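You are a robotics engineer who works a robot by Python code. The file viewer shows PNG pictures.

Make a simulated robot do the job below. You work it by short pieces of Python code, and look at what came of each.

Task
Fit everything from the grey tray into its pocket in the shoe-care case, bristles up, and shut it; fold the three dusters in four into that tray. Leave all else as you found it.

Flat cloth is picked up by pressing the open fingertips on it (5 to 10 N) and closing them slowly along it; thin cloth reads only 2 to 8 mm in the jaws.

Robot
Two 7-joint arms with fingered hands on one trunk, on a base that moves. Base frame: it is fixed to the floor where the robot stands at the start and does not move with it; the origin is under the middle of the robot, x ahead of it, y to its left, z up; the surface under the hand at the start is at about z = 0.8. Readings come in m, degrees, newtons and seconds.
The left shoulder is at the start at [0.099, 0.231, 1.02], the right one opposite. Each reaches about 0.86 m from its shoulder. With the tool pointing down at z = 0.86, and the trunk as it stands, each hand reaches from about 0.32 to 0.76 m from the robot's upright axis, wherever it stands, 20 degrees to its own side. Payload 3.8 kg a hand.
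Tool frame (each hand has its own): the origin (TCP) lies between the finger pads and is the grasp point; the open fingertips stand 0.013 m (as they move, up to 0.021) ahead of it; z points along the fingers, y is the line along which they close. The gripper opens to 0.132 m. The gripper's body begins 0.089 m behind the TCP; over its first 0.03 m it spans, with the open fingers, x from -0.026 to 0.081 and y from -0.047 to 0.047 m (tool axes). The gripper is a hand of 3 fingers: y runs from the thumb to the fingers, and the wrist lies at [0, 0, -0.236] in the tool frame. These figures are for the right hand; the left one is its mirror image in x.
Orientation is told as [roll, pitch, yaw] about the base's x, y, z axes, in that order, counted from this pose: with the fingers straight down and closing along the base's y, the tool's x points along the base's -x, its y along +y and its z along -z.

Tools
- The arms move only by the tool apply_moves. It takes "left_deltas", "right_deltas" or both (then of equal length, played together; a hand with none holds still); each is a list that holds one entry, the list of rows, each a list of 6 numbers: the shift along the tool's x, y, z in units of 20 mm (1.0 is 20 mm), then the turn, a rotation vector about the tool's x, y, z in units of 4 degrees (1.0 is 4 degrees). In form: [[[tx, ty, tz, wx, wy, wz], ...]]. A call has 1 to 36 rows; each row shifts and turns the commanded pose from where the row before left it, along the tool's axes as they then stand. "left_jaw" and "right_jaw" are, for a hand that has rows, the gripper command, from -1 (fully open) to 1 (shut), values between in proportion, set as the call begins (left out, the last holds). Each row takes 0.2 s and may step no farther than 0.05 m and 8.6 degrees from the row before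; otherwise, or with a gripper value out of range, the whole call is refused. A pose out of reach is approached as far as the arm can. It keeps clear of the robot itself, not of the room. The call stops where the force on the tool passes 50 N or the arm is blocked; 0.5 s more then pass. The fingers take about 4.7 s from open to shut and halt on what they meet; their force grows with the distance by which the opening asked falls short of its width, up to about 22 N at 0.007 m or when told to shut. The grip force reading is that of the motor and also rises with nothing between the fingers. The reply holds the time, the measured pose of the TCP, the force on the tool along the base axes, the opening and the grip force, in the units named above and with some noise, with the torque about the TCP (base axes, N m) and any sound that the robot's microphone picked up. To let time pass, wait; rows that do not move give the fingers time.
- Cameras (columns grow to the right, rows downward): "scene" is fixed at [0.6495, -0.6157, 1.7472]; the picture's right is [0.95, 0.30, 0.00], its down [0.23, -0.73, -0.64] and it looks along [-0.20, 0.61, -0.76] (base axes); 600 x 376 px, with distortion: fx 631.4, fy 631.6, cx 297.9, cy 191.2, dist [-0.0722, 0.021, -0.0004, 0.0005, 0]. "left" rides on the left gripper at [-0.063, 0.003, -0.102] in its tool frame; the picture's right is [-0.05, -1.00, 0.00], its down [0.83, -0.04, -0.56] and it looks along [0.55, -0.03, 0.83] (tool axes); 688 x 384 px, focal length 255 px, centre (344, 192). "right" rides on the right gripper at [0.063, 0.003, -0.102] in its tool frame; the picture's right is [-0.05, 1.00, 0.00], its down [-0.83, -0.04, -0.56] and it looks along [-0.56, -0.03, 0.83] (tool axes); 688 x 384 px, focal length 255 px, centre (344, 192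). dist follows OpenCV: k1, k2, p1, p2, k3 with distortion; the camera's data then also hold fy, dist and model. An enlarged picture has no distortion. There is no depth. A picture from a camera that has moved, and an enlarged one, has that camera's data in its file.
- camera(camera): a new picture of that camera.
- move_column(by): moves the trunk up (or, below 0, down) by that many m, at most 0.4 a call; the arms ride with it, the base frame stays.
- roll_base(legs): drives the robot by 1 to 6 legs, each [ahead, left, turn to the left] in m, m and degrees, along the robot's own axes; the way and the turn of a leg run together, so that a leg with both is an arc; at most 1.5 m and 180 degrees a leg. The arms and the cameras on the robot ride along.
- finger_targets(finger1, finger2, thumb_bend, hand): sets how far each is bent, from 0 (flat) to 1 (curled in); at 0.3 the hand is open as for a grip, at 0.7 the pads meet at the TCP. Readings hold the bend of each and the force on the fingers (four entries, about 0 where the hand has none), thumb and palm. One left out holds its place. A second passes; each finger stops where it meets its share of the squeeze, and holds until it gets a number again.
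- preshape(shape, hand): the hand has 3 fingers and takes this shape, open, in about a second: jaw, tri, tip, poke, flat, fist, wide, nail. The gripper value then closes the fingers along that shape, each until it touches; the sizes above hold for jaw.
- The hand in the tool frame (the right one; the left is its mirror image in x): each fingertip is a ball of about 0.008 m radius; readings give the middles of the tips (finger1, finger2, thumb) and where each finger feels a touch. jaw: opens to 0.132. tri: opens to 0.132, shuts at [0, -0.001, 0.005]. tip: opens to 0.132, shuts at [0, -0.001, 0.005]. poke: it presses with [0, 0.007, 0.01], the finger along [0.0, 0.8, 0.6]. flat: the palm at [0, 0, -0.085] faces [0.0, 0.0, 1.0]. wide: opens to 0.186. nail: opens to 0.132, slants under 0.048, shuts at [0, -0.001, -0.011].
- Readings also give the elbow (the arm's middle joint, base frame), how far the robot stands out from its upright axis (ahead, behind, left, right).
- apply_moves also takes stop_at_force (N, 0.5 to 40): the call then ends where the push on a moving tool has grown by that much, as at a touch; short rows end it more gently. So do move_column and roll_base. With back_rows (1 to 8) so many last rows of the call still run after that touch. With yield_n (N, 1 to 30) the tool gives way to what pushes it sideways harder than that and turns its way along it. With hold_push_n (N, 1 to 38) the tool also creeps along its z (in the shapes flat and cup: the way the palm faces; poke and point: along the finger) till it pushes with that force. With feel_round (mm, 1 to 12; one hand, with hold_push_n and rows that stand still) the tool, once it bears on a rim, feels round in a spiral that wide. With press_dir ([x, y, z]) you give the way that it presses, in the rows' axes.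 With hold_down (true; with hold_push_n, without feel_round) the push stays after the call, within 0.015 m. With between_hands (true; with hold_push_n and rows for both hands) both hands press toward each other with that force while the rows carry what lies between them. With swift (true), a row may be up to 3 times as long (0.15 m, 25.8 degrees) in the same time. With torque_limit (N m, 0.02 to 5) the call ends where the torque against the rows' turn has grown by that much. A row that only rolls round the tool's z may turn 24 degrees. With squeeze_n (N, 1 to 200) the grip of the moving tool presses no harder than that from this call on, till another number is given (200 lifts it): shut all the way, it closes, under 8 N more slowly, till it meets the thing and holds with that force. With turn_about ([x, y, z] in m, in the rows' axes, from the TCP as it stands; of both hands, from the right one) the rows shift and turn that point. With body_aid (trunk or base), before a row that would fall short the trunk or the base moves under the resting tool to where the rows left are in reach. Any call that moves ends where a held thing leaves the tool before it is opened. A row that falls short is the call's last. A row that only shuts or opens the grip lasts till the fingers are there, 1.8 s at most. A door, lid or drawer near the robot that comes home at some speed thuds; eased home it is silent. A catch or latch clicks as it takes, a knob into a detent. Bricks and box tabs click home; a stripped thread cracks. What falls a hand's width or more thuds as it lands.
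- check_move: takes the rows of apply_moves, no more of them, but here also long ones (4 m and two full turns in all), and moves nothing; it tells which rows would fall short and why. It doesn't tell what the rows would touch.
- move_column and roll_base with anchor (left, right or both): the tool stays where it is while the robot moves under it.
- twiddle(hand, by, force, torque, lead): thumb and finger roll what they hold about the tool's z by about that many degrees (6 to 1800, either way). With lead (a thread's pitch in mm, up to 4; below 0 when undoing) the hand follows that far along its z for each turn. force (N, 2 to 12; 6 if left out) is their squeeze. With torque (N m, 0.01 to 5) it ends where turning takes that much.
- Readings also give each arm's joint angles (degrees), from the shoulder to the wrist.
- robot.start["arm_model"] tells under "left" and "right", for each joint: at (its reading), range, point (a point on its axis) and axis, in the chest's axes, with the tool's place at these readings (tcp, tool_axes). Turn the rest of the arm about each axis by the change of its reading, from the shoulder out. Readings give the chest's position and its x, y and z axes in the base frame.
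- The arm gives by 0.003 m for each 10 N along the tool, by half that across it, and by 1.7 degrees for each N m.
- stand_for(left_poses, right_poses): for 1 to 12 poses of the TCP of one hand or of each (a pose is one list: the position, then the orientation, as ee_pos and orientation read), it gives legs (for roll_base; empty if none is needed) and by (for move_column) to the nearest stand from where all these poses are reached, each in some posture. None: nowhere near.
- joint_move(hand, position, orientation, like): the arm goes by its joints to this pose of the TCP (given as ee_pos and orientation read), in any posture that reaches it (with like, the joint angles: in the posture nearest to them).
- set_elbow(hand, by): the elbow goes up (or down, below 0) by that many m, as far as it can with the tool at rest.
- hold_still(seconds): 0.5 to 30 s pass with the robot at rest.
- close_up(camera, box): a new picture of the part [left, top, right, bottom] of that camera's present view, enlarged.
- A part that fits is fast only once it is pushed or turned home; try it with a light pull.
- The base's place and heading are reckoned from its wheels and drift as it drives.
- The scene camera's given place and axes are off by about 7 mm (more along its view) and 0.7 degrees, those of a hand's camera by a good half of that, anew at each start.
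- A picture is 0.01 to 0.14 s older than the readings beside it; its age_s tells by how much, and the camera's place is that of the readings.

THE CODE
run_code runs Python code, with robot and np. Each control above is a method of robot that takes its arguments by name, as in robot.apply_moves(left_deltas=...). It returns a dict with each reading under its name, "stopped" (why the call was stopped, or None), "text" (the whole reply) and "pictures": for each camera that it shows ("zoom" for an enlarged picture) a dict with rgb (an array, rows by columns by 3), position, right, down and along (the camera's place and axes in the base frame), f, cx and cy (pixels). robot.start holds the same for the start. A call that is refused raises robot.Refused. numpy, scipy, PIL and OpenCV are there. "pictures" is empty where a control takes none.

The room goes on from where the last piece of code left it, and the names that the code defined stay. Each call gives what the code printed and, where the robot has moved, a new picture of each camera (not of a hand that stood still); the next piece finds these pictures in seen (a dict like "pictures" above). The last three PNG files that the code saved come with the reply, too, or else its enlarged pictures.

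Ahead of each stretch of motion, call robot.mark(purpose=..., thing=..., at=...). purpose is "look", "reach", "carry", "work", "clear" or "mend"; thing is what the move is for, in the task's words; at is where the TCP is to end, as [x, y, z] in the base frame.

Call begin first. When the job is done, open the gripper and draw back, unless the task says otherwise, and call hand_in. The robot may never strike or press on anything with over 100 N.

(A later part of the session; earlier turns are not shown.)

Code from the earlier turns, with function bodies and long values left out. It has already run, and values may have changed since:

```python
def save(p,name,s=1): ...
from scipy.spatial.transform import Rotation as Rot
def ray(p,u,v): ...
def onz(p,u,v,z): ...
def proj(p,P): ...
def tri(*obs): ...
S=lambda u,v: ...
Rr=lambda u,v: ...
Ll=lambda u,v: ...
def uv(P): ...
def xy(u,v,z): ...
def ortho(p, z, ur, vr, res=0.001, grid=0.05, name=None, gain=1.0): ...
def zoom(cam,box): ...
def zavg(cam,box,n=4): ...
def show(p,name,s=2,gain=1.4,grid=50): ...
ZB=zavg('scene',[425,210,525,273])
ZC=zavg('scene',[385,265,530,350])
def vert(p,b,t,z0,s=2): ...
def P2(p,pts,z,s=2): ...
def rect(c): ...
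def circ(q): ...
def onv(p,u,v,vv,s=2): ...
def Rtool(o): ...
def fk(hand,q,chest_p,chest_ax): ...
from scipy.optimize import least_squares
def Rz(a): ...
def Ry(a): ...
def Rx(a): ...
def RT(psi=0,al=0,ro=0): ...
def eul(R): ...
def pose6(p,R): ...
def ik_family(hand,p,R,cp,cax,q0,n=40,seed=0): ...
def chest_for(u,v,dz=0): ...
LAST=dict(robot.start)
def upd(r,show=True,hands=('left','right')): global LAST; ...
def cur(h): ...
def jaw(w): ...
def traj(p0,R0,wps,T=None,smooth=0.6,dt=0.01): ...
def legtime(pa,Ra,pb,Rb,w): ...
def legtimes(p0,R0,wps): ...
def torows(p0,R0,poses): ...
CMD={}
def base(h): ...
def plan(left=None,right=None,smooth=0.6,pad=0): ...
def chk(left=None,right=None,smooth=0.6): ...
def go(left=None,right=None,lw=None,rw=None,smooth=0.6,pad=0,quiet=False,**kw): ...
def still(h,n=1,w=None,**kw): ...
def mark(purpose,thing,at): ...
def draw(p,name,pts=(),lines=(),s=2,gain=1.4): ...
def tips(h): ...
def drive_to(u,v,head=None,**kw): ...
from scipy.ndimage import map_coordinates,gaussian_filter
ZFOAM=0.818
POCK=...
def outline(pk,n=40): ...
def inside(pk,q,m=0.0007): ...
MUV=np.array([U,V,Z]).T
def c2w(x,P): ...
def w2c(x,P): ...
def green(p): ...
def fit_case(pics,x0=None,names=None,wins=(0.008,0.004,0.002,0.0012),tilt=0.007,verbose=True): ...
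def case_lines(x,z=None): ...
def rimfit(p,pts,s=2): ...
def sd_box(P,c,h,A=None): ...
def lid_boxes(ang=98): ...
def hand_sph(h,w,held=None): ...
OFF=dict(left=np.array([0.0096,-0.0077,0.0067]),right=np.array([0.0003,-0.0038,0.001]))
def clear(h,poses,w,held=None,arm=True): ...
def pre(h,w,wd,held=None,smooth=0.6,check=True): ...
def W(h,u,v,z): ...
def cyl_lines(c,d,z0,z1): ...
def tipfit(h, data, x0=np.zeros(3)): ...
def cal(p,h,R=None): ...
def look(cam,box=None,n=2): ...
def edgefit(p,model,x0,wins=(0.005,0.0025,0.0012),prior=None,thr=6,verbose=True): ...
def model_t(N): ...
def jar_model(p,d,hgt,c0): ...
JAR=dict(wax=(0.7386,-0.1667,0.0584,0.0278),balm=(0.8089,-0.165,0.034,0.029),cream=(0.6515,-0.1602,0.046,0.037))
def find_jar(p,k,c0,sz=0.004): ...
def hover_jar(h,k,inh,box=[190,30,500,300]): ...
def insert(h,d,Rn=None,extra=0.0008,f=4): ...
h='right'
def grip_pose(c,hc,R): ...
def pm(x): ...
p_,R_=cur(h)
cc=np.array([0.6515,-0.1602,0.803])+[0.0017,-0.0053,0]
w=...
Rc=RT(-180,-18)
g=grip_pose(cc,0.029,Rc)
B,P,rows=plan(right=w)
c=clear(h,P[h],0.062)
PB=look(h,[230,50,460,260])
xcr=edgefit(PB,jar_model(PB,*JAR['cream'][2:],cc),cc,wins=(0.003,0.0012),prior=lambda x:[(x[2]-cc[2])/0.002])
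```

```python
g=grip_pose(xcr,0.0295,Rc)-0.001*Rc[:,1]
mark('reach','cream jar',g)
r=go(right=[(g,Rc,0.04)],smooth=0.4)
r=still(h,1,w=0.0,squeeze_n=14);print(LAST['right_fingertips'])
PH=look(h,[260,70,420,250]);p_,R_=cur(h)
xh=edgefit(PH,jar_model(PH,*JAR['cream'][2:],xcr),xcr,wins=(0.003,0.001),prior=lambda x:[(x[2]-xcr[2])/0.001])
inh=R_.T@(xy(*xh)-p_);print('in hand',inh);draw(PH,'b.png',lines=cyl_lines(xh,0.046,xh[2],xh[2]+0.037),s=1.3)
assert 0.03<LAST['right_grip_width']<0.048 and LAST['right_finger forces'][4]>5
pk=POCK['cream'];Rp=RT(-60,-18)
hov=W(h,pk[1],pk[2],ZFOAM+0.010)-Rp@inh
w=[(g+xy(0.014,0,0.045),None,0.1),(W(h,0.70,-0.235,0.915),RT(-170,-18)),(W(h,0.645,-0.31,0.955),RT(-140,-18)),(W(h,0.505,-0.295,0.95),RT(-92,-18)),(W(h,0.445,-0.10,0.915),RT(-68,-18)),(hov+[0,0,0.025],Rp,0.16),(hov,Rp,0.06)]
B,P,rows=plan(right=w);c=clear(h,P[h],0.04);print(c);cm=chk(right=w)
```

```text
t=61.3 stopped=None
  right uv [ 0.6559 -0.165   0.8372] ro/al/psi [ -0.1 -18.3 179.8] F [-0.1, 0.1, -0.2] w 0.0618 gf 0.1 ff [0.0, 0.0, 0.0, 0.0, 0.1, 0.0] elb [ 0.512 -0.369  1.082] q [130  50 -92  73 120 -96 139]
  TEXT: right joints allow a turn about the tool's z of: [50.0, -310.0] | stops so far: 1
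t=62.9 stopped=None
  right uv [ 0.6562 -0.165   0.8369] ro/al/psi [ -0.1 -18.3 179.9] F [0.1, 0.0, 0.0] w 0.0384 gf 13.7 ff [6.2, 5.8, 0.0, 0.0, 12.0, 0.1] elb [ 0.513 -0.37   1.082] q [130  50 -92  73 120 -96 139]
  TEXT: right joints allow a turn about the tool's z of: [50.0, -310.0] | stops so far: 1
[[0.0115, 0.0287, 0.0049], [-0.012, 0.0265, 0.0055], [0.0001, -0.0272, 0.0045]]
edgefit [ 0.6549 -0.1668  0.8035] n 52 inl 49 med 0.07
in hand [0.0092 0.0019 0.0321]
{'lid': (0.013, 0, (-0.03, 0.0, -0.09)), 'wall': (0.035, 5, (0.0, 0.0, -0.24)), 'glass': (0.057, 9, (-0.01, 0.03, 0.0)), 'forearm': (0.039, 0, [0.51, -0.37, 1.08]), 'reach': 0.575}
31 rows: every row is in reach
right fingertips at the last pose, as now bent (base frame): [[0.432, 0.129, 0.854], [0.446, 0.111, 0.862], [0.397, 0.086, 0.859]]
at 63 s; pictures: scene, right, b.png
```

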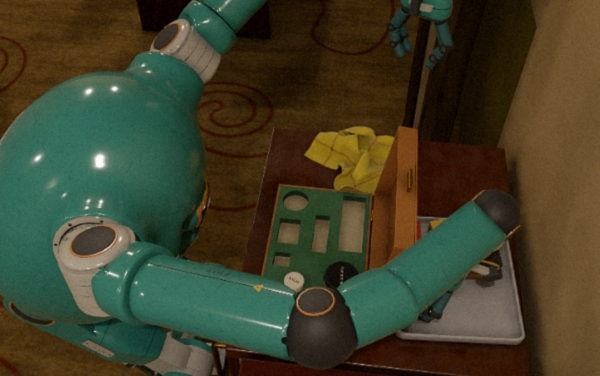

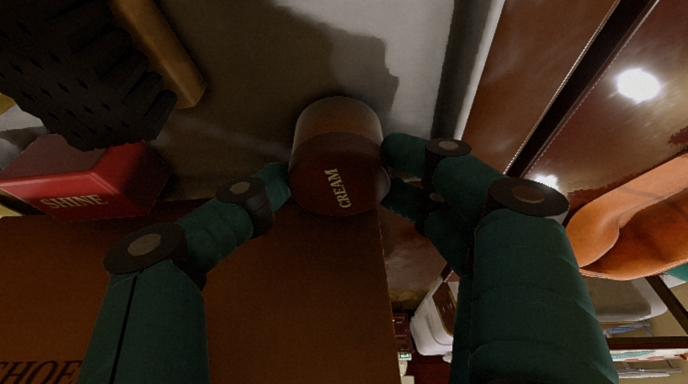

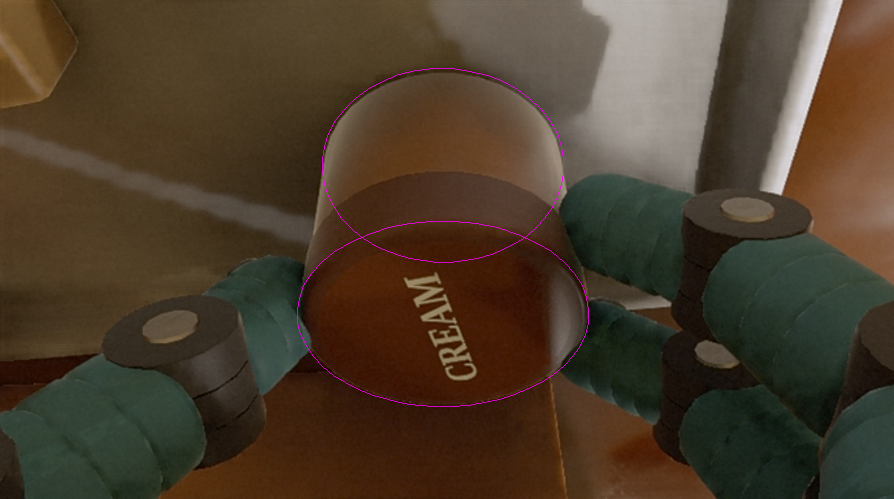

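```python
mark('carry','cream jar',hov-[0,0,0.022])
r=go(right=w)
def hover_jar2(h,k,inh,zf,box=[270,70,410,225],arc=(-75,75)):
    p=look(h,box,3);pp,R=cur(h);c0=uv(pp+R@inh)
    x=edgefit(p,jar_model(p,*JAR[k][2:],c0),c0,wins=(0.0015,0.0008),prior=lambda x:[(x[2]-c0[2])/0.0005])
    xc=fit_case([look(h)],np.r_[OFF[h],0,0,0],tilt=0.007);pc=c2w(xc,[POCK[k][1],POCK[k][2],ZFOAM])[0];print('global',uv(pc))
    cam=uv(p['position']);a0=np.arctan2(c0[1]-cam[1],c0[0]-cam[0]);an=a0+np.pi+np.radians(np.linspace(*arc,31))
    def pm(x):
        N=np.c_[np.cos(an),np.sin(an),0*an];return (x[:3]+N*x[3]/2)@MUV.T,N@MUV.T
    s0=uv(onz(p,*proj(p,pc),zf))
    y=edgefit(p,pm,[s0[0],s0[1],zf,POCK[k][3]],wins=(0.002,0.001),prior=lambda q:[(q[2]-zf)/0.00005]);print('thing',x,'pred',c0,'move',y[:3]-x)
    draw(p,'a.png',lines=cyl_lines(x,JAR[k][2],x[2],x[2]+JAR[k][3])+cyl_lines(y,y[3],y[2],y[2]),s=1.5);return x,y
x_,y_=hover_jar2(h,'cream',inh,0.8195)
```

```text
t=69.5 stopped=None
  right uv [0.4286 0.0271 0.8627] ro/al/psi [ -0.1 -17.8 -60.1] F [0.1, 0.2, -0.8] w 0.0381 gf 14.0 ff [6.7, 5.9, 0.0, 0.0, 12.4, 0.1] elb [ 0.483 -0.185  1.164] q [151  21 -86 107 112 -91  84]
  TEXT: right joints allow a turn about the tool's z of: [100.0, -260.0] | stops so far: 1
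edgefit [0.4296 0.026  0.8292] n 52 inl 51 med 0.07
case fit: d(mm) [15.1 -6.7 -8.1] rot(deg) [ 1.19 -1.98  2.21] n 36 inl 26 med mm 0.12
global [0.438  0.0216 0.8098]
edgefit [0.4343 0.0267 0.8195 0.0481] n 30 inl 27 med 0.07
thing [0.4296 0.026  0.8292] pred [0.4307 0.0271 0.8293] move [ 0.0047  0.0007 -0.0097]
at 70 s; pictures: scene, right, a.png
```

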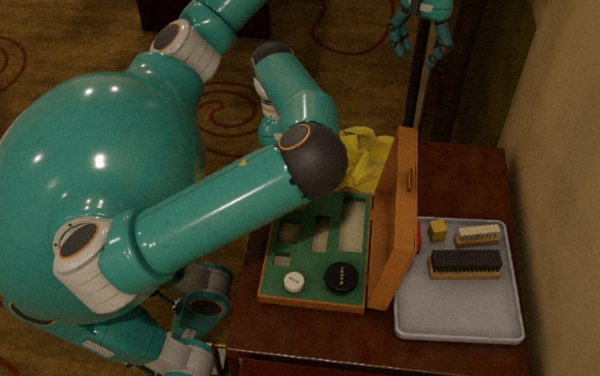

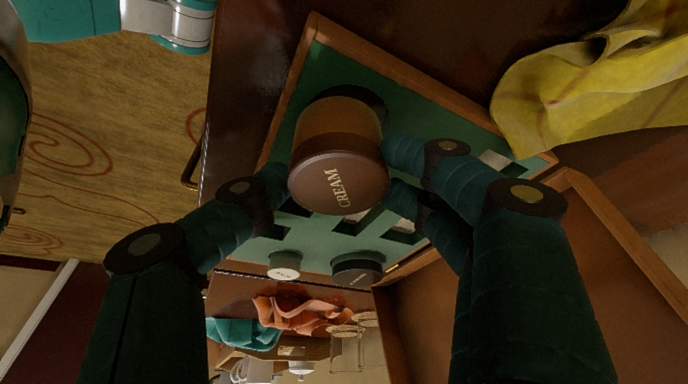

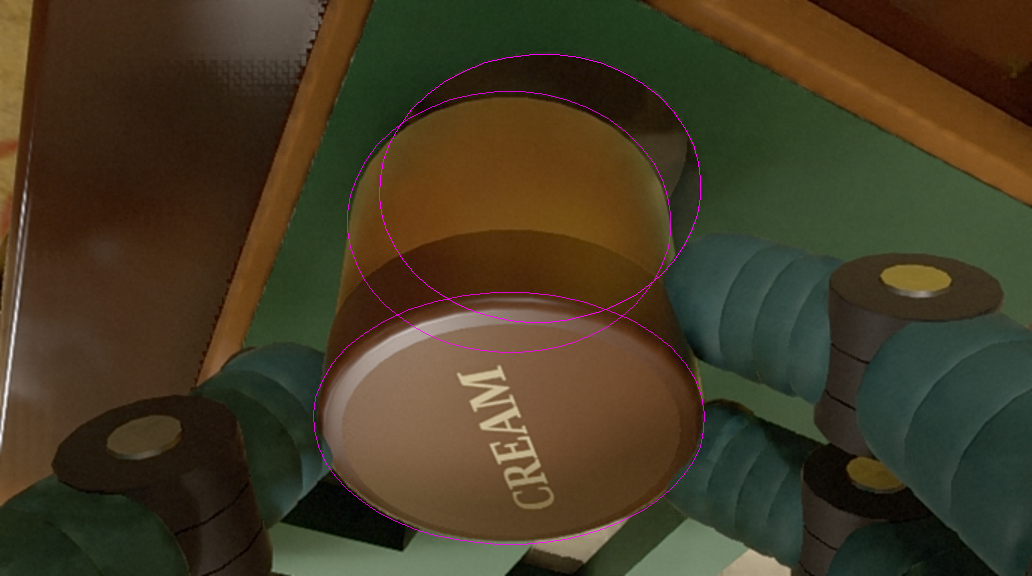

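```python
LAST.update({k:v for k,v in robot.camera(camera='left').items() if k.startswith('left_')})
pL=look('left',[275,212,345,272],3)
xl=fit_case([look('left',[265,190,425,320])],np.r_[OFF['left'],0,0,0]);pc=uv(c2w(xl,[*POCK['cream'][1:3],ZFOAM])[0]);print(pc)
j=pc-(y_[:3]-x_)
draw(pL,'a.png',lines=cyl_lines(j,0.045,j[2],j[2]+0.037)+cyl_lines(pc,0.0489,pc[2],pc[2]),s=1.5);
```

```text
case fit: d(mm) [10.9 -7.2  3.5] rot(deg) [-0.98  0.09  0.25] n 76 inl 61 med mm 0.15
[0.4368 0.0229 0.82  ]
at 70 s; pictures: a.png
```

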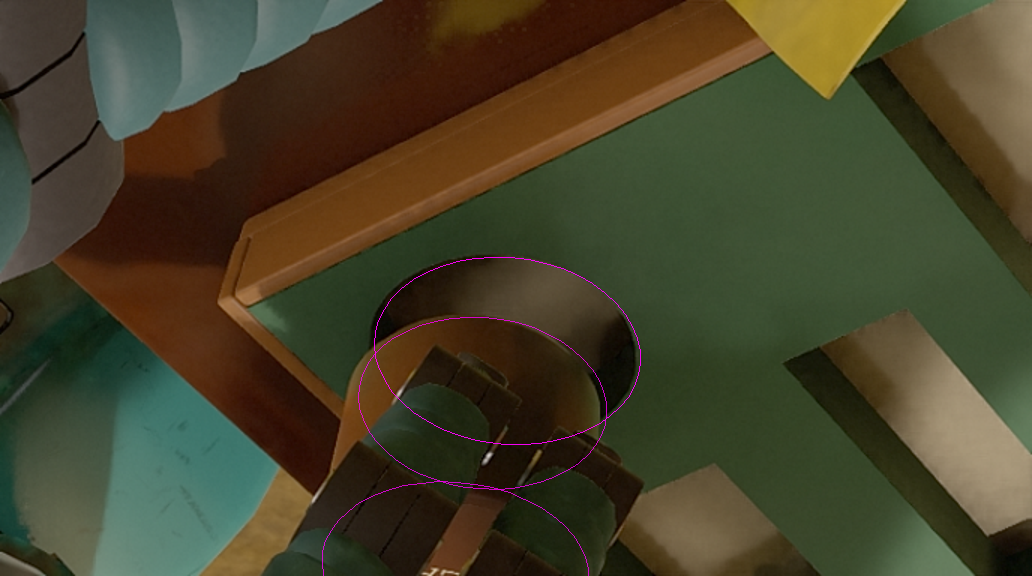

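```python
mark('carry','cream jar',cur(h)[0]+xy(0.005,0.0005,-0.022))
r=insert(h,[0.005,0.0005,-0.0097],extra=0.0)
show(look(h,[230,60,460,260]),'a.png',s=1.3);
```

```text
t=71.4 stopped=None
  right uv [0.4338 0.0277 0.8409] ro/al/psi [ -0.1 -17.8 -60.1] F [0.2, 0.3, 2.5] w 0.0381 gf 14.1 ff [6.7, 6.4, 0.0, 0.1, 12.9, 0.0] elb [ 0.487 -0.182  1.151] q [149  20 -88 107 110 -89  84]
  TEXT: right joints allow a turn about the tool's z of: [100.0, -260.0] | stops so far: 1
depth below foam mm 12.1
at 71 s; pictures: scene, right, a.png
```

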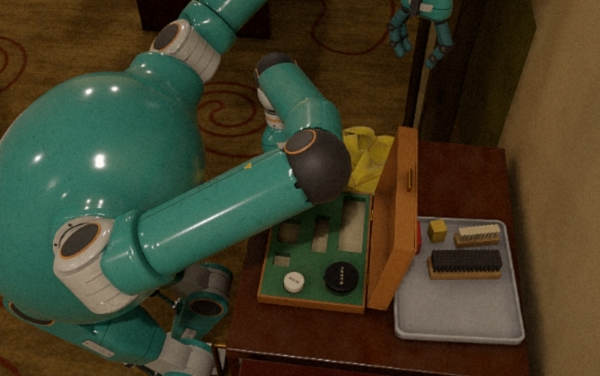

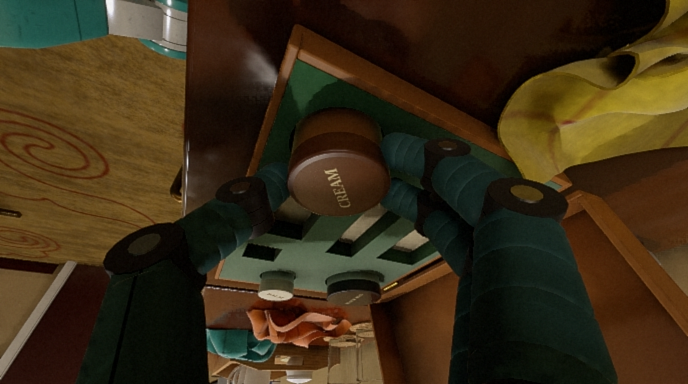

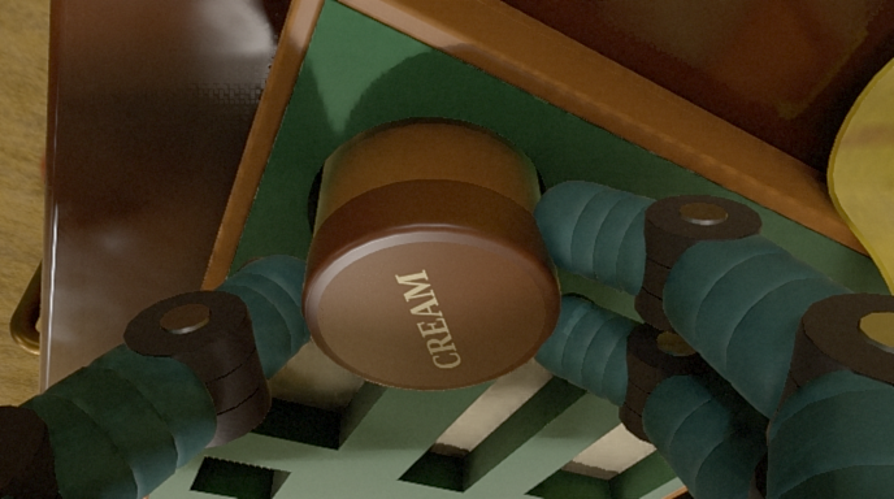

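```python
p_,R_=cur(h)
mark('clear','cream jar',p_+[0,0,0.05])
r=still(h,1,w=0.058)
Rl=RT(7.7,0);cl=np.array([0.7417,-0.0762,0.803])+[0.002,-0.005,0]
g=xy(cl[0],cl[1],0.803+0.027+0.005)
w=[(p_+[0,0,0.06],None,0.1),(W(h,0.49,-0.035,1.05),RT(-30,-8)),(W(h,0.66,-0.075,1.065),RT(0,-4)),(W(h,0.752,-0.08,1.02),RT(7.7,-1)),(g+xy(0.004,0,0.075),Rl,0.14)]
B,P,rows=plan(right=w);c=clear(h,P[h],0.055);print(c);cm=chk(right=w)
```

```text
t=72.7 stopped=None
  right uv [0.4337 0.0277 0.84  ] ro/al/psi [ -0.1 -17.8 -60.1] F [-0.1, -0.2, 0.0] w 0.057 gf 0.1 ff [0.1, 0.1, 0.0, 0.1, 0.1, 0.0] elb [ 0.487 -0.182  1.15 ] q [149  20 -88 107 110 -89  84]
  TEXT: right joints allow a turn about the tool's z of: [100.0, -260.0] | stops so far: 1
{'lid': (0.034, 22, (0.07, 0.0, -0.11)), 'wall': (0.05, 17, (-0.03, 0.0, -0.09)), 'glass': (0.236, 21, (0.0, -0.05, -0.04)), 'forearm': (0.102, 22, [0.5, -0.25, 1.15]), 'reach': 0.616}
23 rows: every row is in reach
right fingertips at the last pose, as now bent (base frame): [[0.729, 0.083, 0.904], [0.751, 0.092, 0.904], [0.763, 0.018, 0.905]]
at 73 s; pictures: scene, right
```

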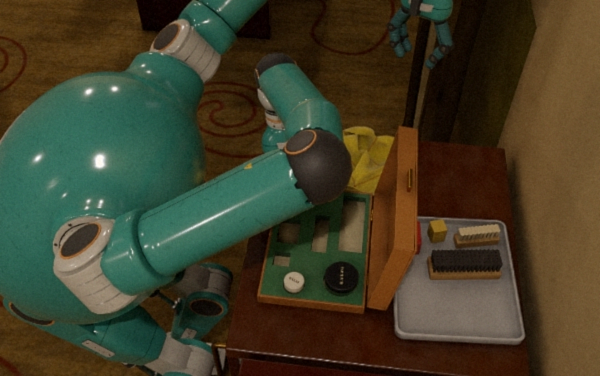

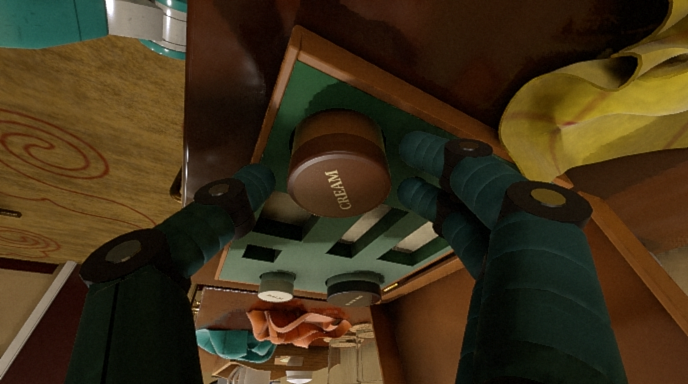

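```python
w=[(p_+[0,0,0.06],None,0.1),(W(h,0.49,-0.035,1.045),RT(-30,-14)),(W(h,0.66,-0.075,1.06),RT(0,-13)),(W(h,0.752,-0.08,1.0),RT(7.7,-10)),(g+xy(0.004,0,0.07),Rl,0.14)]
B,P,rows=plan(right=w);c=clear(h,P[h],0.055);print(c);assert c['lid'][0]>0.012
mark('reach','large brush',g)
r=go(right=w,rw=0.052)
PB=look(h,[200,0,490,260]);show(PB,'a.png',gain=1.9);
```

```text
{'lid': (0.032, 22, (0.07, 0.0, -0.11)), 'wall': (0.054, 22, (-0.03, 0.0, -0.09)), 'glass': (0.235, 22, (0.0, -0.05, -0.04)), 'forearm': (0.079, 22, [0.52, -0.27, 1.12]), 'reach': 0.587}
t=77.6 stopped=None
  right uv [ 0.7484 -0.0829  0.9038] ro/al/psi [-0.   0.1  7.4] F [0.1, 0.3, 0.0] w 0.0517 gf 0.1 ff [0.0, 0.1, 0.0, 0.0, 0.0, 0.1] elb [ 0.526 -0.274  1.079] q [ 132   33  -73   50   96 -101  -51]
  TEXT: right joints allow a turn about the tool's z of: [220.0, -120.0] | stops so far: 1
at 78 s; pictures: scene, right, a.png
```

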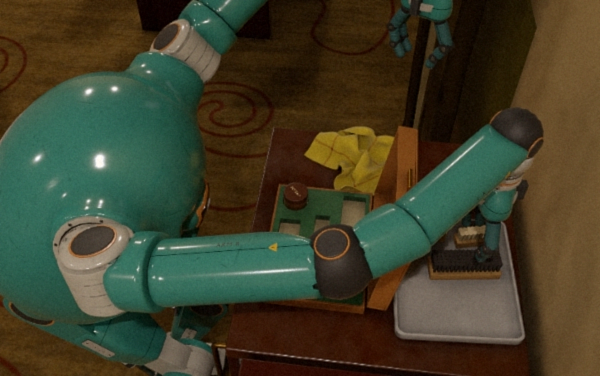

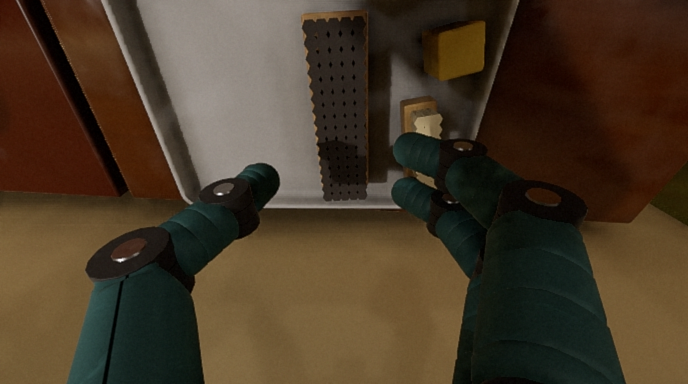

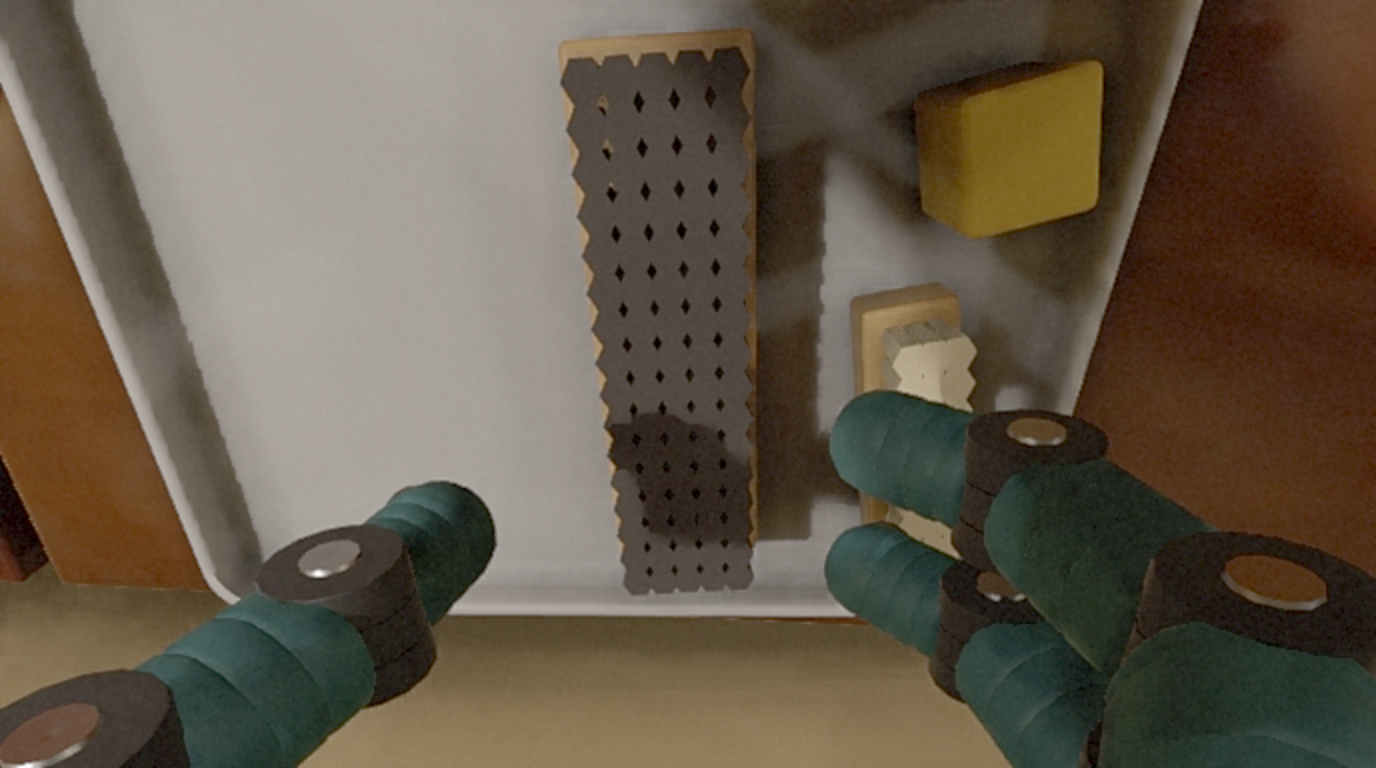

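```python
hs=P2(ZB,[(160,622),(873,620),(844,507),(140,509)],0.8385);print('scene holes',rect(hs))
print('scene base',P2(ZC,[(363,145),(940,141)],0.803))
for z in (0.836,0.838,0.840,0.842): print(z,rect(P2(PB,[(602,103),(649,571),(723,567),(711,97)],z)))
print('base near corners',P2(PB,[(559,43),(752,30),(757,540)],0.816))
def PP(p,pts,z,s=2): return P2(p,pts,z,s)
for z in (0.835,0.838): print('yellow',z,rect(P2(PB,[(962,96),(968,240),(1100,207),(1103,60)],z)))
hs2=P2(ZB,[(465,269),(844,231),(833,204),(455,242)],0.835);print('sb holes',rect(hs2))
mark('reach','large brush',g)
r=robot.set_elbow(hand='right',by=0.07);upd(r,True,('right',));
```

```text
scene holes (array([ 0.7414, -0.0751]), array([0.1041, 0.0199, 0.104 , 0.0199]), np.float64(7.5))
scene base [[ 0.6813 -0.1056  0.803 ]
 [ 0.8047 -0.0888  0.803 ]]
0.836 (array([ 0.7466, -0.0829]), array([0.1058, 0.0196, 0.1055, 0.0204]), np.float64(7.5))
0.838 (array([ 0.7459, -0.0829]), array([0.1045, 0.0194, 0.1042, 0.0202]), np.float64(7.5))
0.84 (array([ 0.7452, -0.083 ]), array([0.1033, 0.0191, 0.1029, 0.0199]), np.float64(7.5))
0.842 (array([ 0.7445, -0.083 ]), array([0.102 , 0.0189, 0.1016, 0.0197]), np.float64(7.5))
base near corners [[ 0.6866 -0.1106  0.816 ]
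 [ 0.6814 -0.0719  0.816 ]
 [ 0.8006 -0.0552  0.816 ]]
yellow 0.835 (array([ 0.6975, -0.0163]), array([0.026 , 0.0261, 0.0256, 0.0254]), np.float64(19.5))
yellow 0.838 (array([ 0.6973, -0.0175]), array([0.0255, 0.0256, 0.0251, 0.0249]), np.float64(19.5))
sb holes (array([ 0.7669, -0.0089]), array([0.0595, 0.0052, 0.0595, 0.0051]), np.float64(14.3))
t=79.1 stopped=None
  right uv [ 0.7481 -0.0828  0.9046] ro/al/psi [0.  0.1 7.2] F [0.2, -0.1, -0.1] w 0.0518 gf 0.0 ff [0.0, 0.1, 0.0, 0.1, 0.1, 0.0] elb [ 0.502 -0.252  1.152] q [ 149   31 -118   50  134  -84  -59]
  TEXT: stops so far: 1
at 79 s; pictures: scene
```

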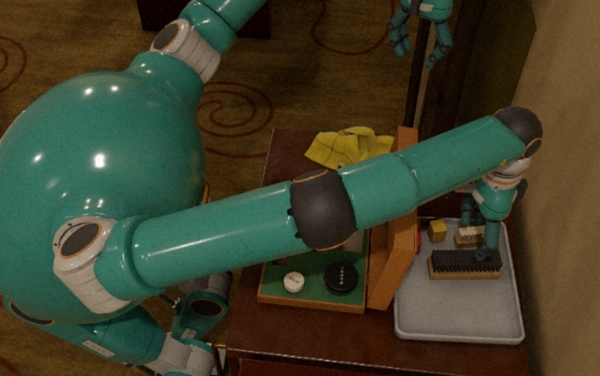

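```python
Rl=RT(7.5,0);g=xy(0.7457,-0.0829,0.8345)
mark('reach','large brush',g)
r=go(right=[(g+[0,0,0.025],Rl,0.09),(g,Rl,0.04)],rw=0.049,smooth=0.4)
r=still(h,1,w=0.0,squeeze_n=14);print(LAST['right_fingertips'])
PH=look(h,[200,0,490,260]);show(PH,'a.png',gain=1.9);
```

```text
t=81.0 stopped=None
  right uv [ 0.7457 -0.0853  0.8337] ro/al/psi [0.  0.2 7.3] F [0.4, -0.1, 0.0] w 0.0495 gf 0.1 ff [0.0, 0.0, 0.1, 0.1, 0.0, 0.1] elb [ 0.512 -0.262  1.128] q [ 144   32 -119   57  132  -75  -56]
  TEXT: right joints allow a turn about the tool's z of: [240.0, -120.0] | stops so far: 1
t=82.7 stopped=None
  right uv [ 0.7458 -0.0855  0.8337] ro/al/psi [0.  0.2 7.3] F [0.2, -0.3, -0.1] w 0.0303 gf 14.0 ff [6.6, 6.7, 0.0, 0.0, 13.5, 0.0] elb [ 0.512 -0.262  1.128] q [ 144   32 -119   57  132  -75  -56]
  TEXT: right joints allow a turn about the tool's z of: [240.0, -120.0] | stops so far: 1
[[0.0118, 0.0235, 0.0045], [-0.0122, 0.0231, 0.0051], [0.0001, -0.0225, 0.0045]]
at 83 s; pictures: scene, right, a.png
```

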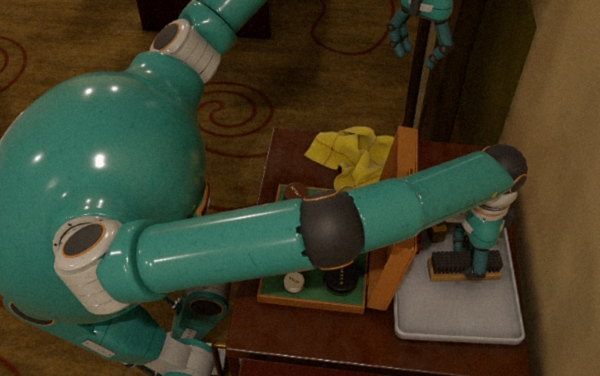

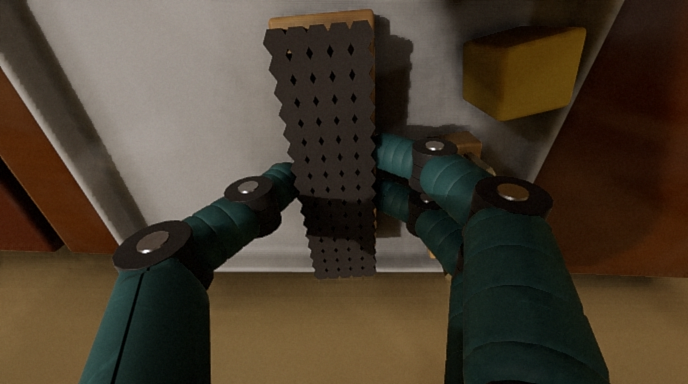

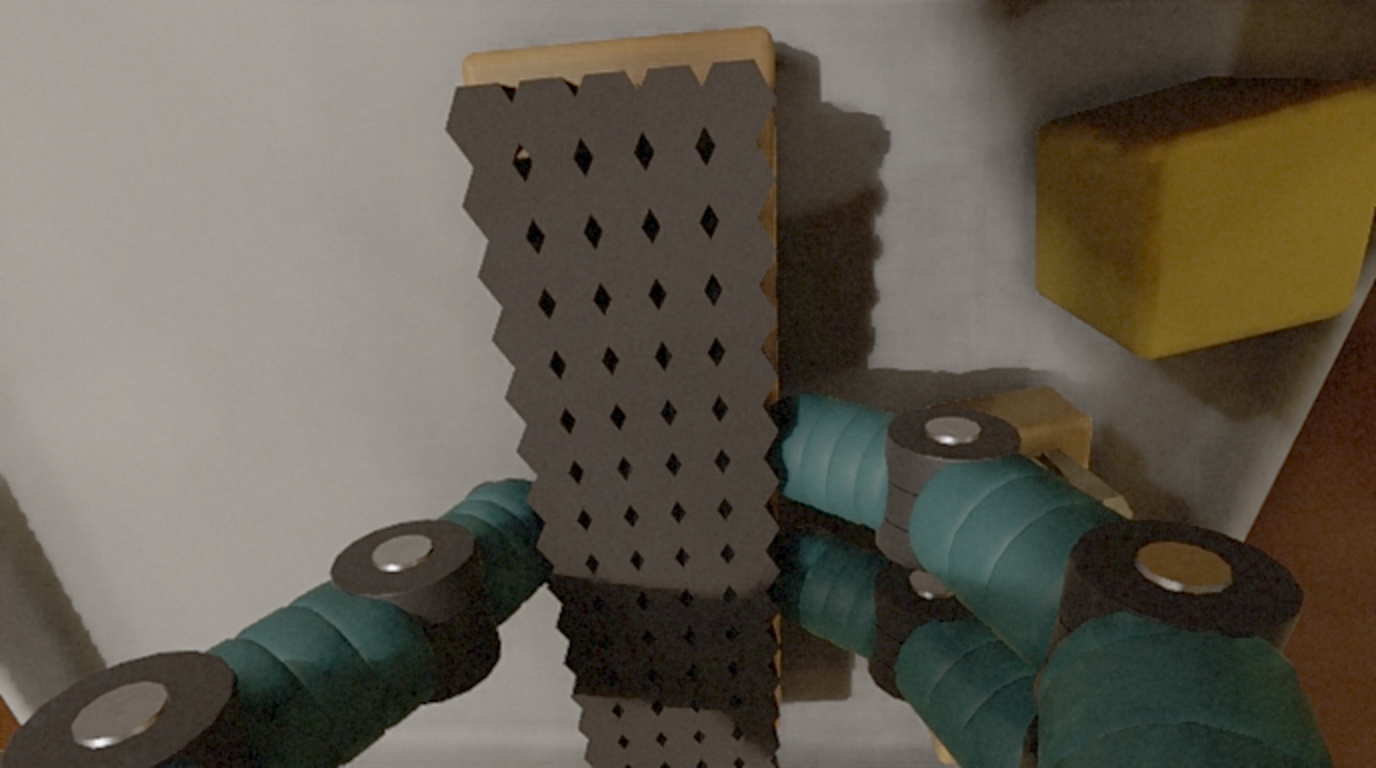

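```python
def base(h):
    p,R=cur(h)
    if h in CMD and np.linalg.norm(LAST[h+'_ft_force'])>2 and np.linalg.norm(CMD[h][0]-p)<0.006: return CMD[h]
    return p,R
GR=dict(lb=(15,4,0.1041,0.0199,0.0355,0.1243,0.0402),sb=(9,2,0.0595,0.0052,0.032,0.080,0.0238))
def grid(k):
    n,m,a,b,hh=GR[k][:5];return np.array([[x,y,hh] for x in np.linspace(-a/2,a/2,n) for y in np.linspace(-b/2,b/2,m)])
def bw(x,P): return (Rot.from_euler('xyz',x[3:6],degrees=True).apply(P)+x[:3])@MUV.T
def fit_brush(p,k,x0,wins=(0.0025,0.0012),tilt=1.5):
    a=gaussian_filter(np.log(np.asarray(p['rgb'],float).mean(2)+8),1.0);a=a-gaussian_filter(a,6);G=grid(k);x=np.array(x0,float);H,W_=a.shape
    for win in wins:
        P=bw(x,G);Q=proj(p,P);rad=win*p['f']/np.linalg.norm(P-p['position'],axis=1);obs=[]
        for i,(q,r_) in enumerate(zip(Q,rad)):
            x0_,x1,y0,y1=int(q[0]-r_),int(q[0]+r_)+1,int(q[1]-r_),int(q[1]+r_)+1
            if x0_<0 or y0<0 or x1>W_ or y1>H: continue
            s=a[y0:y1,x0_:x1];m=s.min()
            if m>-0.04: continue
            wg=np.clip(m*0.5-s,0,None);yy,xx=np.mgrid[y0:y1,x0_:x1];obs.append((i,(xx*wg).sum()/wg.sum()+.5,(yy*wg).sum()/wg.sum()+.5))
        o=np.array(obs);ii=o[:,0].astype(int)
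        sol=least_squares(lambda x:np.r_[(proj(p,bw(x,G[ii]))-o[:,1:]).ravel()/0.6,x[3:5]/tilt,(x[2]-x0[2])/0.002],x,loss='cauchy',x_scale=[1e-3]*3+[1]*3);x=sol.x
    print('brush',np.round(x,4),len(o),'med px',round(float(np.median(abs(sol.fun[:-3])))*0.6,2));return x
def box_lines(x,a,b,z0,z1):
    c=np.array([[1,1],[1,-1],[-1,-1],[-1,1],[1,1]])*[a/2,b/2];return [bw(x,np.c_[c,np.full(5,z)]) for z in (z0,z1)]
PH=look(h,[220,0,470,290],3);xb_=fit_brush(PH,'lb',[0.7457,-0.0845,0.803,0,0,7.4])
draw(PH,'a.png',pts=bw(xb_,grid('lb'))[[0,3,28,31,56,59]],lines=box_lines(xb_,0.1243,0.0402,0,0.0145),gain=1.9)
def to_hand(h,x):
    p,R=cur(h);return R.T@(xy(*x[:3])-p),R.T@MUV@Rot.from_euler('xyz',x[3:6],degrees=True).as_matrix()
def from_hand(h,ih):
    p,R=cur(h);return np.r_[uv(p+R@ih[0]),Rot.from_matrix(MUV.T@R@ih[1]).as_euler('xyz',degrees=True)]
def hand_for(ih,x):
    R=MUV@Rot.from_euler('xyz',x[3:6],degrees=True).as_matrix()@ih[1].T;return xy(*x[:3])-R@ih[0],R
ih=to_hand(h,xb_);print(ih[0])
OFF['right']=np.array([0.0045,-0.003,0.0015]);pk=POCK['lb']
hov,Rp=hand_for(ih,[pk[1]+OFF[h][0],pk[2]+OFF[h][1],0.8195+0.010,0,0,90.4])
held=[(x_,0,0.012,0.024) for x_ in (-0.045,-0.02,0,0.02,0.045)]
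p_,R_=cur(h)
w=[(p_+xy(0.003,0,0.06),None,0.1),(W(h,0.745,-0.085,0.99),RT(22,-3)),(W(h,0.70,-0.08,1.068),RT(45,0,0)),(W(h,0.52,-0.05,1.075),RT(82,0)),(W(h,0.50,-0.02,0.99),Rp),(hov+xy(-0.018,0,0.035),Rp),(hov,Rp,0.06)]
B,P,rows=plan(right=w);c=clear(h,P[h],0.03,held);print(c);cm=chk(right=w)
```

```text
brush [ 0.7462 -0.0866  0.8037 -0.7584 -0.0514  8.7108] 60 med px 0.1
[-0.0004 -0.0011  0.03  ]
{'lid': (0.012, 24, (0.0, -0.02, -0.12)), 'wall': (0.032, 4, (-0.04, 0.0, 0.01)), 'glass': (0.234, 2, (0.0, -0.05, -0.04)), 'forearm': (0.051, 0, [0.51, -0.26, 1.13]), 'reach': 0.602}
26 rows: every row is in reach
right fingertips at the last pose, as now bent (base frame): [[0.514, 0.07, 0.855], [0.51, 0.094, 0.855], [0.558, 0.089, 0.856]]
at 83 s; pictures: scene, a.png
```

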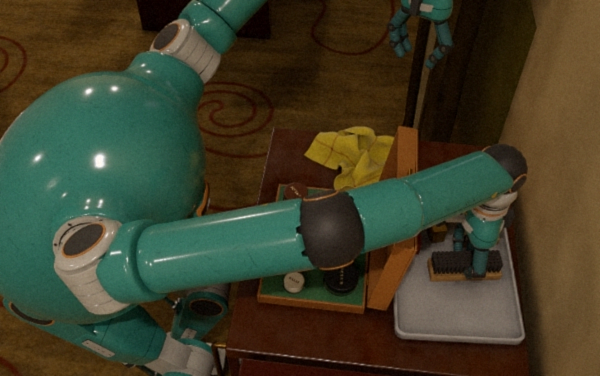

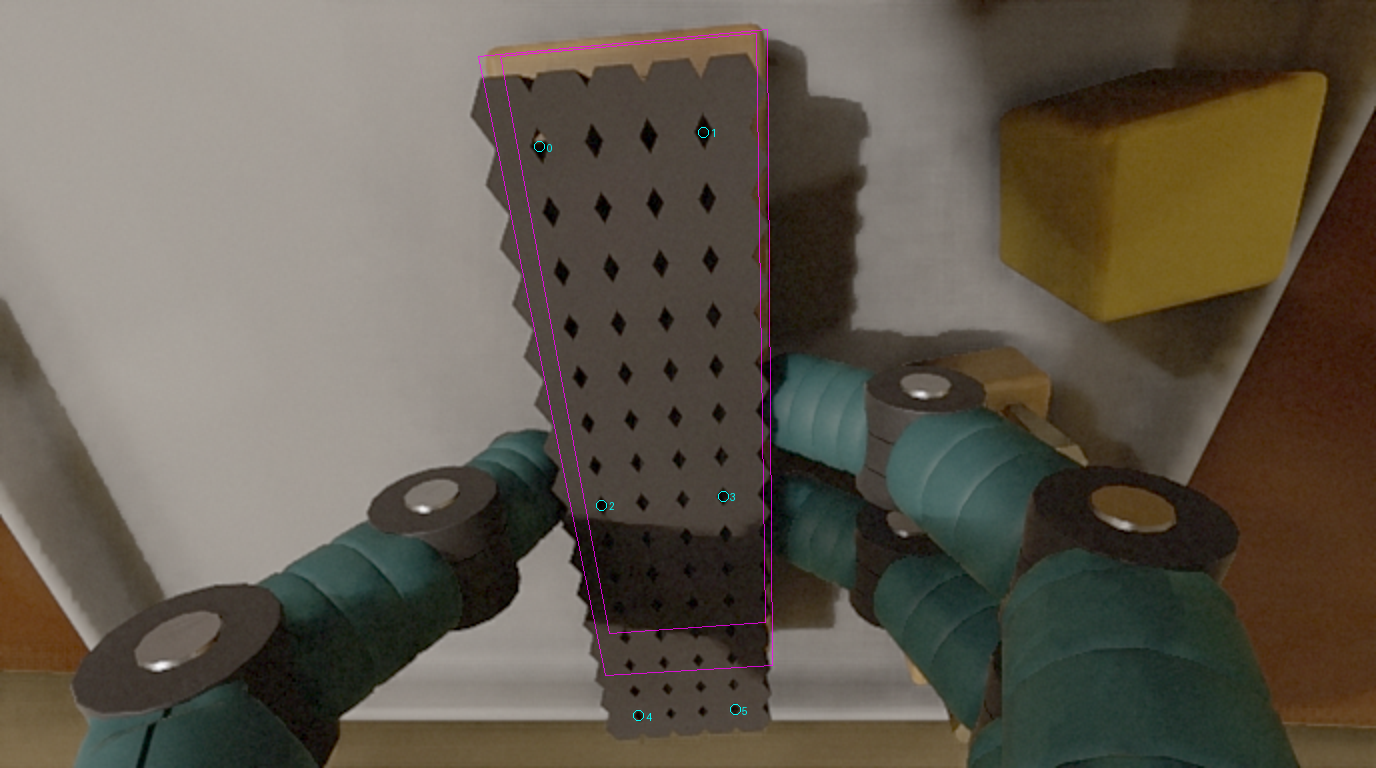

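```python
w[-2]=(hov+xy(-0.018,-0.008,0.035),Rp)
mark('carry','large brush',hov-[0,0,0.022])
r=go(right=w)
PH=look(h,[220,0,470,290],3);xb_=fit_brush(PH,'lb',from_hand(h,ih))
PF=look(h);xc=fit_case([PF],np.r_[OFF[h],0,0,0]);pc=uv(c2w(xc,[*POCK['lb'][1:3],ZFOAM])[0]);print(pc)
draw(PH,'a.png',lines=box_lines(xb_,0.1243,0.0402,0,0.0145)+case_lines(xc),gain=1.9)
show(look('scene',[300,170,400,270]),'b.png');show(look('left',[320,190,410,290]),'c.png',s=1.5);
```

```text
t=88.2 stopped=None
  right uv [ 0.5413 -0.0125  0.86  ] ro/al/psi [ 0.6  0.3 89. ] F [0.0, 0.0, -0.6] w 0.0301 gf 14.4 ff [6.5, 6.5, 0.1, 0.1, 13.0, 0.1] elb [ 0.51  -0.306  1.131] q [141  41 -88 102 111 -82 -90]
  TEXT: right joints allow a turn about the tool's z of: [280.0, -80.0] | stops so far: 1
brush [ 0.5413 -0.013   0.8297 -0.1555 -0.064  90.4243] 60 med px 0.14
case fit: d(mm) [ 6.4 -2.8 -4. ] rot(deg) [0.05 2.11 0.01] n 47 inl 44 med mm 0.08
[ 0.5437 -0.0128  0.812 ]
at 88 s; pictures: scene, right, a.png, b.png, c.png
```

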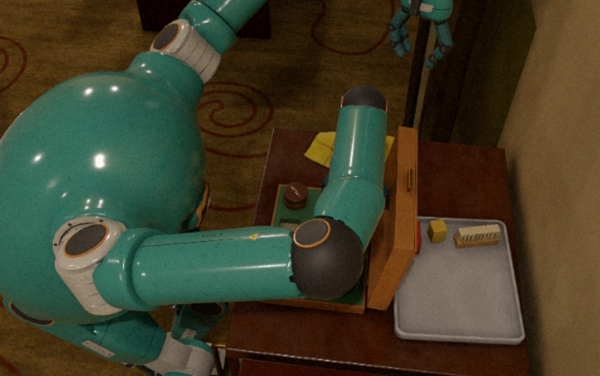

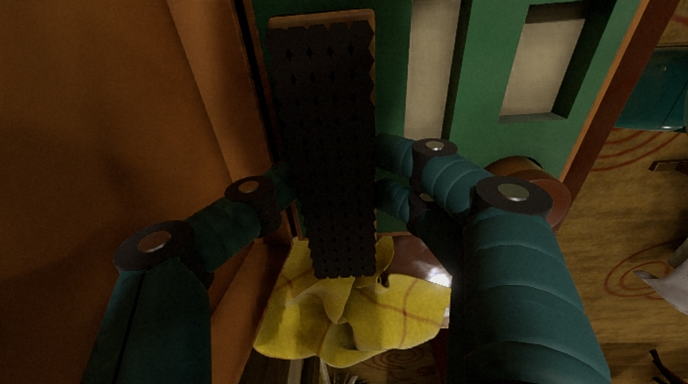

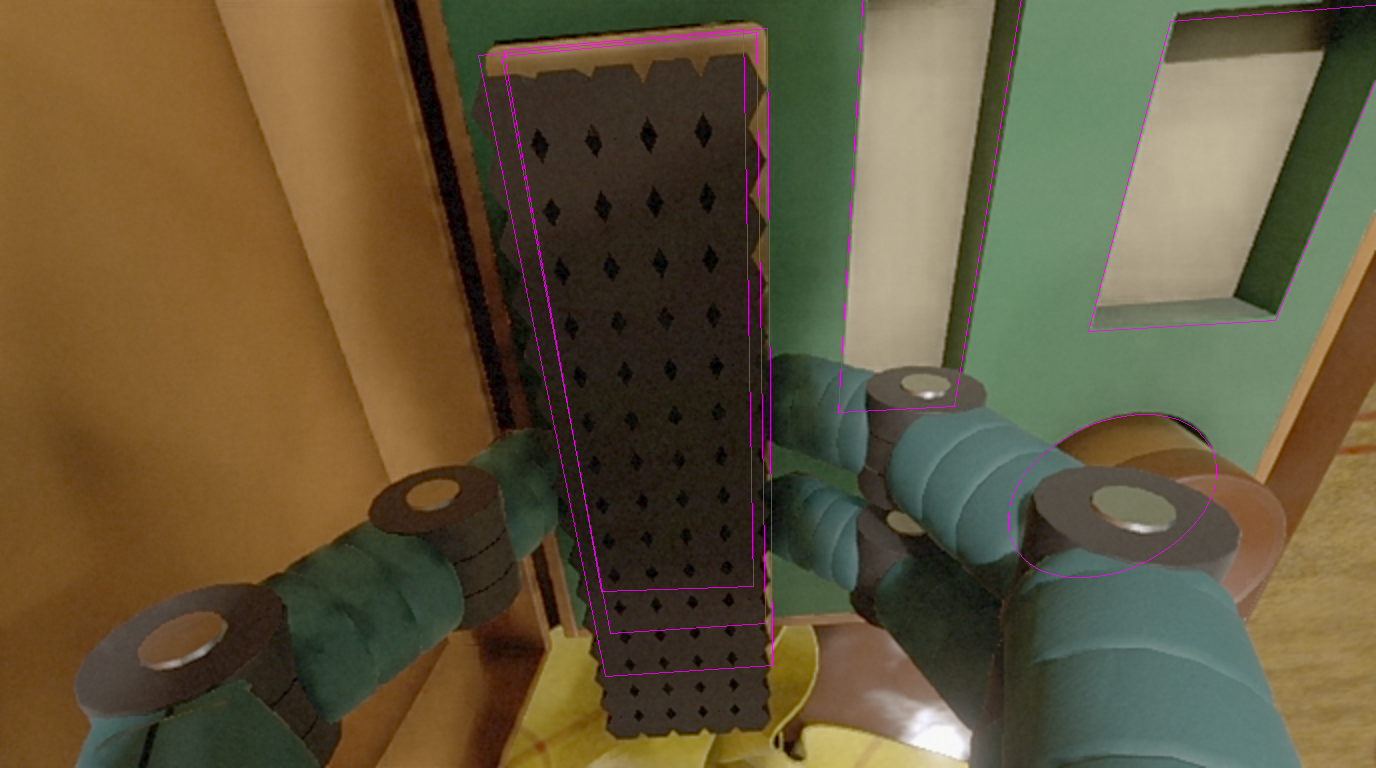

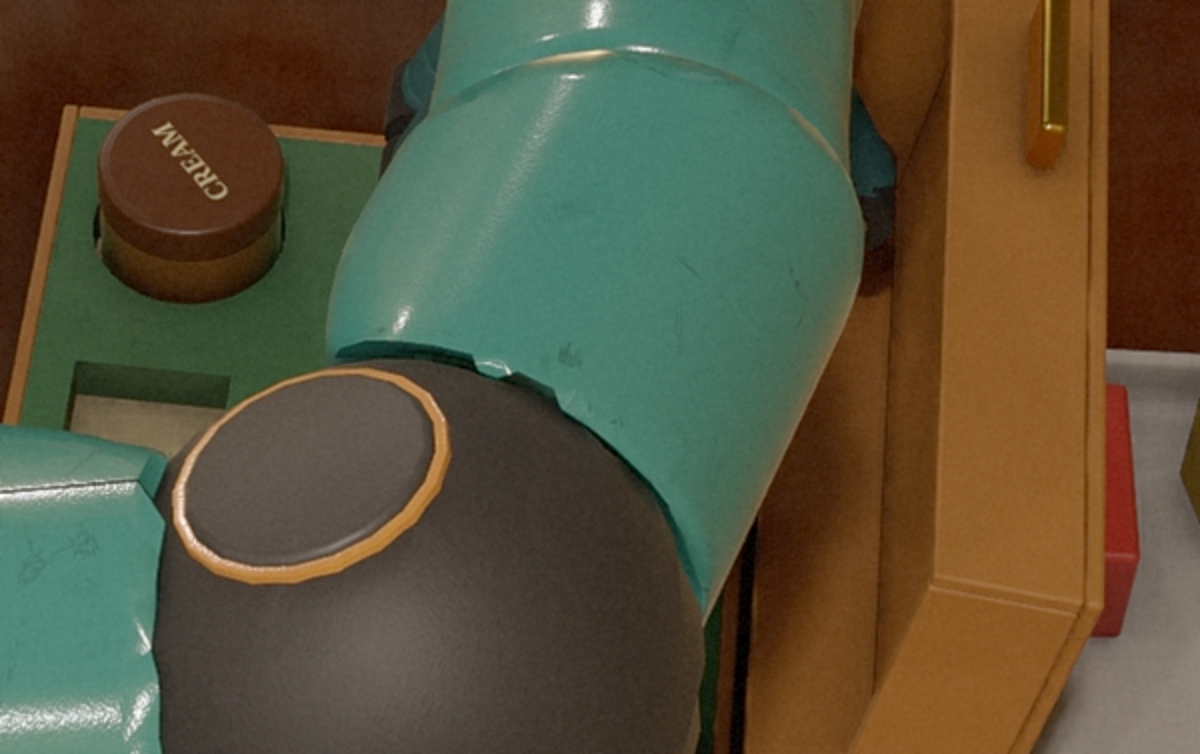

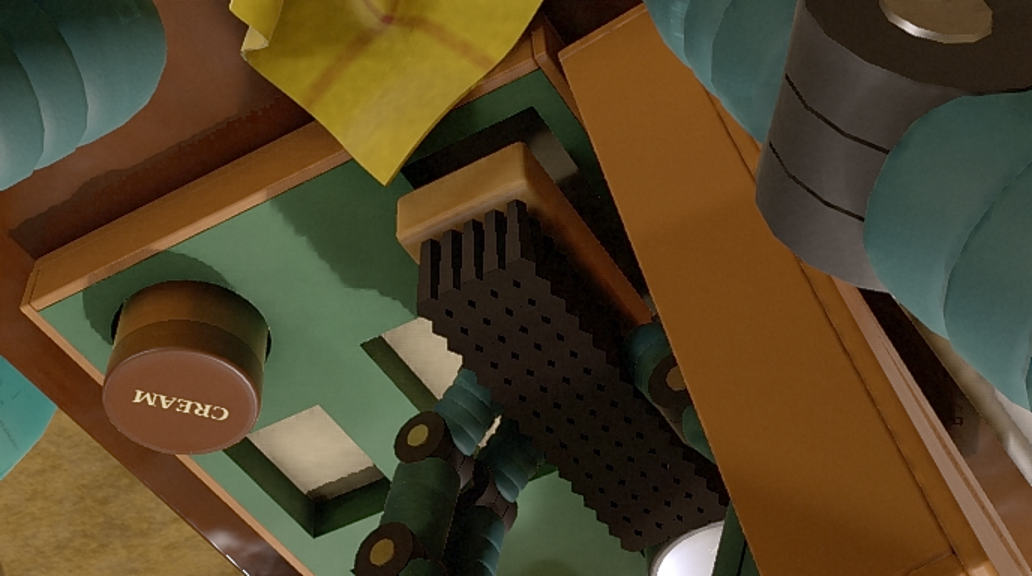

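```python
PE=look(h,[245,0,400,60],3)
def rect_lines(c,a,b,yaw,z): return box_lines([c[0],c[1],z,0,0,yaw],a,b,0,0)[:1]
draw(PE,'a.png',lines=box_lines(xb_,0.1243,0.0402,0,0.0145),gain=2.2)
def line_fit(p,A,B,z,win=0.002,n=30):
    A=np.array(A);B=np.array(B);t=(B-A)/np.linalg.norm(B-A);nn=np.array([-t[1],t[0]]);s=np.linspace(0,1,n)[:,None]
    def m(x):
        P=A+(B-A)*s+nn*(x[0]*(1-s)+x[1]*s);return np.c_[P,np.full(n,z)]@MUV.T,np.tile(np.r_[nn,0],(n,1))@MUV.T
    x=edgefit(p,m,[0,0],wins=(win,win/2),verbose=False);a,b=A+nn*x[0],B+nn*x[1]
    print('line',a,b,'dir',round(np.degrees(np.arctan2(*(b-a)[::-1])),2));return a,b
a,b=P2(PH,[(862,10),(845,340)],0.8195)[:,:2];line_fit(PH,a,b,0.8195)
a,b=P2(PH,[(1019,10),(962,360)],0.8195)[:,:2];line_fit(PH,a,b,0.8195)
a,b=P2(PH,[(443,10),(510,400)],0.8195)[:,:2];line_fit(PH,a,b,0.8195)
print('red pocket',P2(PH,[(1175,15),(1093,329),(1277,318)],0.8195))
print('far foam edge',P2(PH,[(775,619),(860,613),(570,628)],0.8195))
```

```text
line [ 0.5026 -0.0774] [ 0.5026 -0.021 ] dir 89.98
line [ 0.4763 -0.0756] [ 0.4765 -0.0147] dir 89.82
line [ 0.5716 -0.0821] [ 0.5762 -0.0127] dir 86.24
red pocket [[ 0.451  -0.0731  0.8195]
 [ 0.4506 -0.0196  0.8195]
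 [ 0.4127 -0.0192  0.8195]]
far foam edge [[0.5171 0.0573 0.8195]
 [0.4938 0.0569 0.8195]
 [0.5739 0.0562 0.8195]]
at 88 s; pictures: a.png
```

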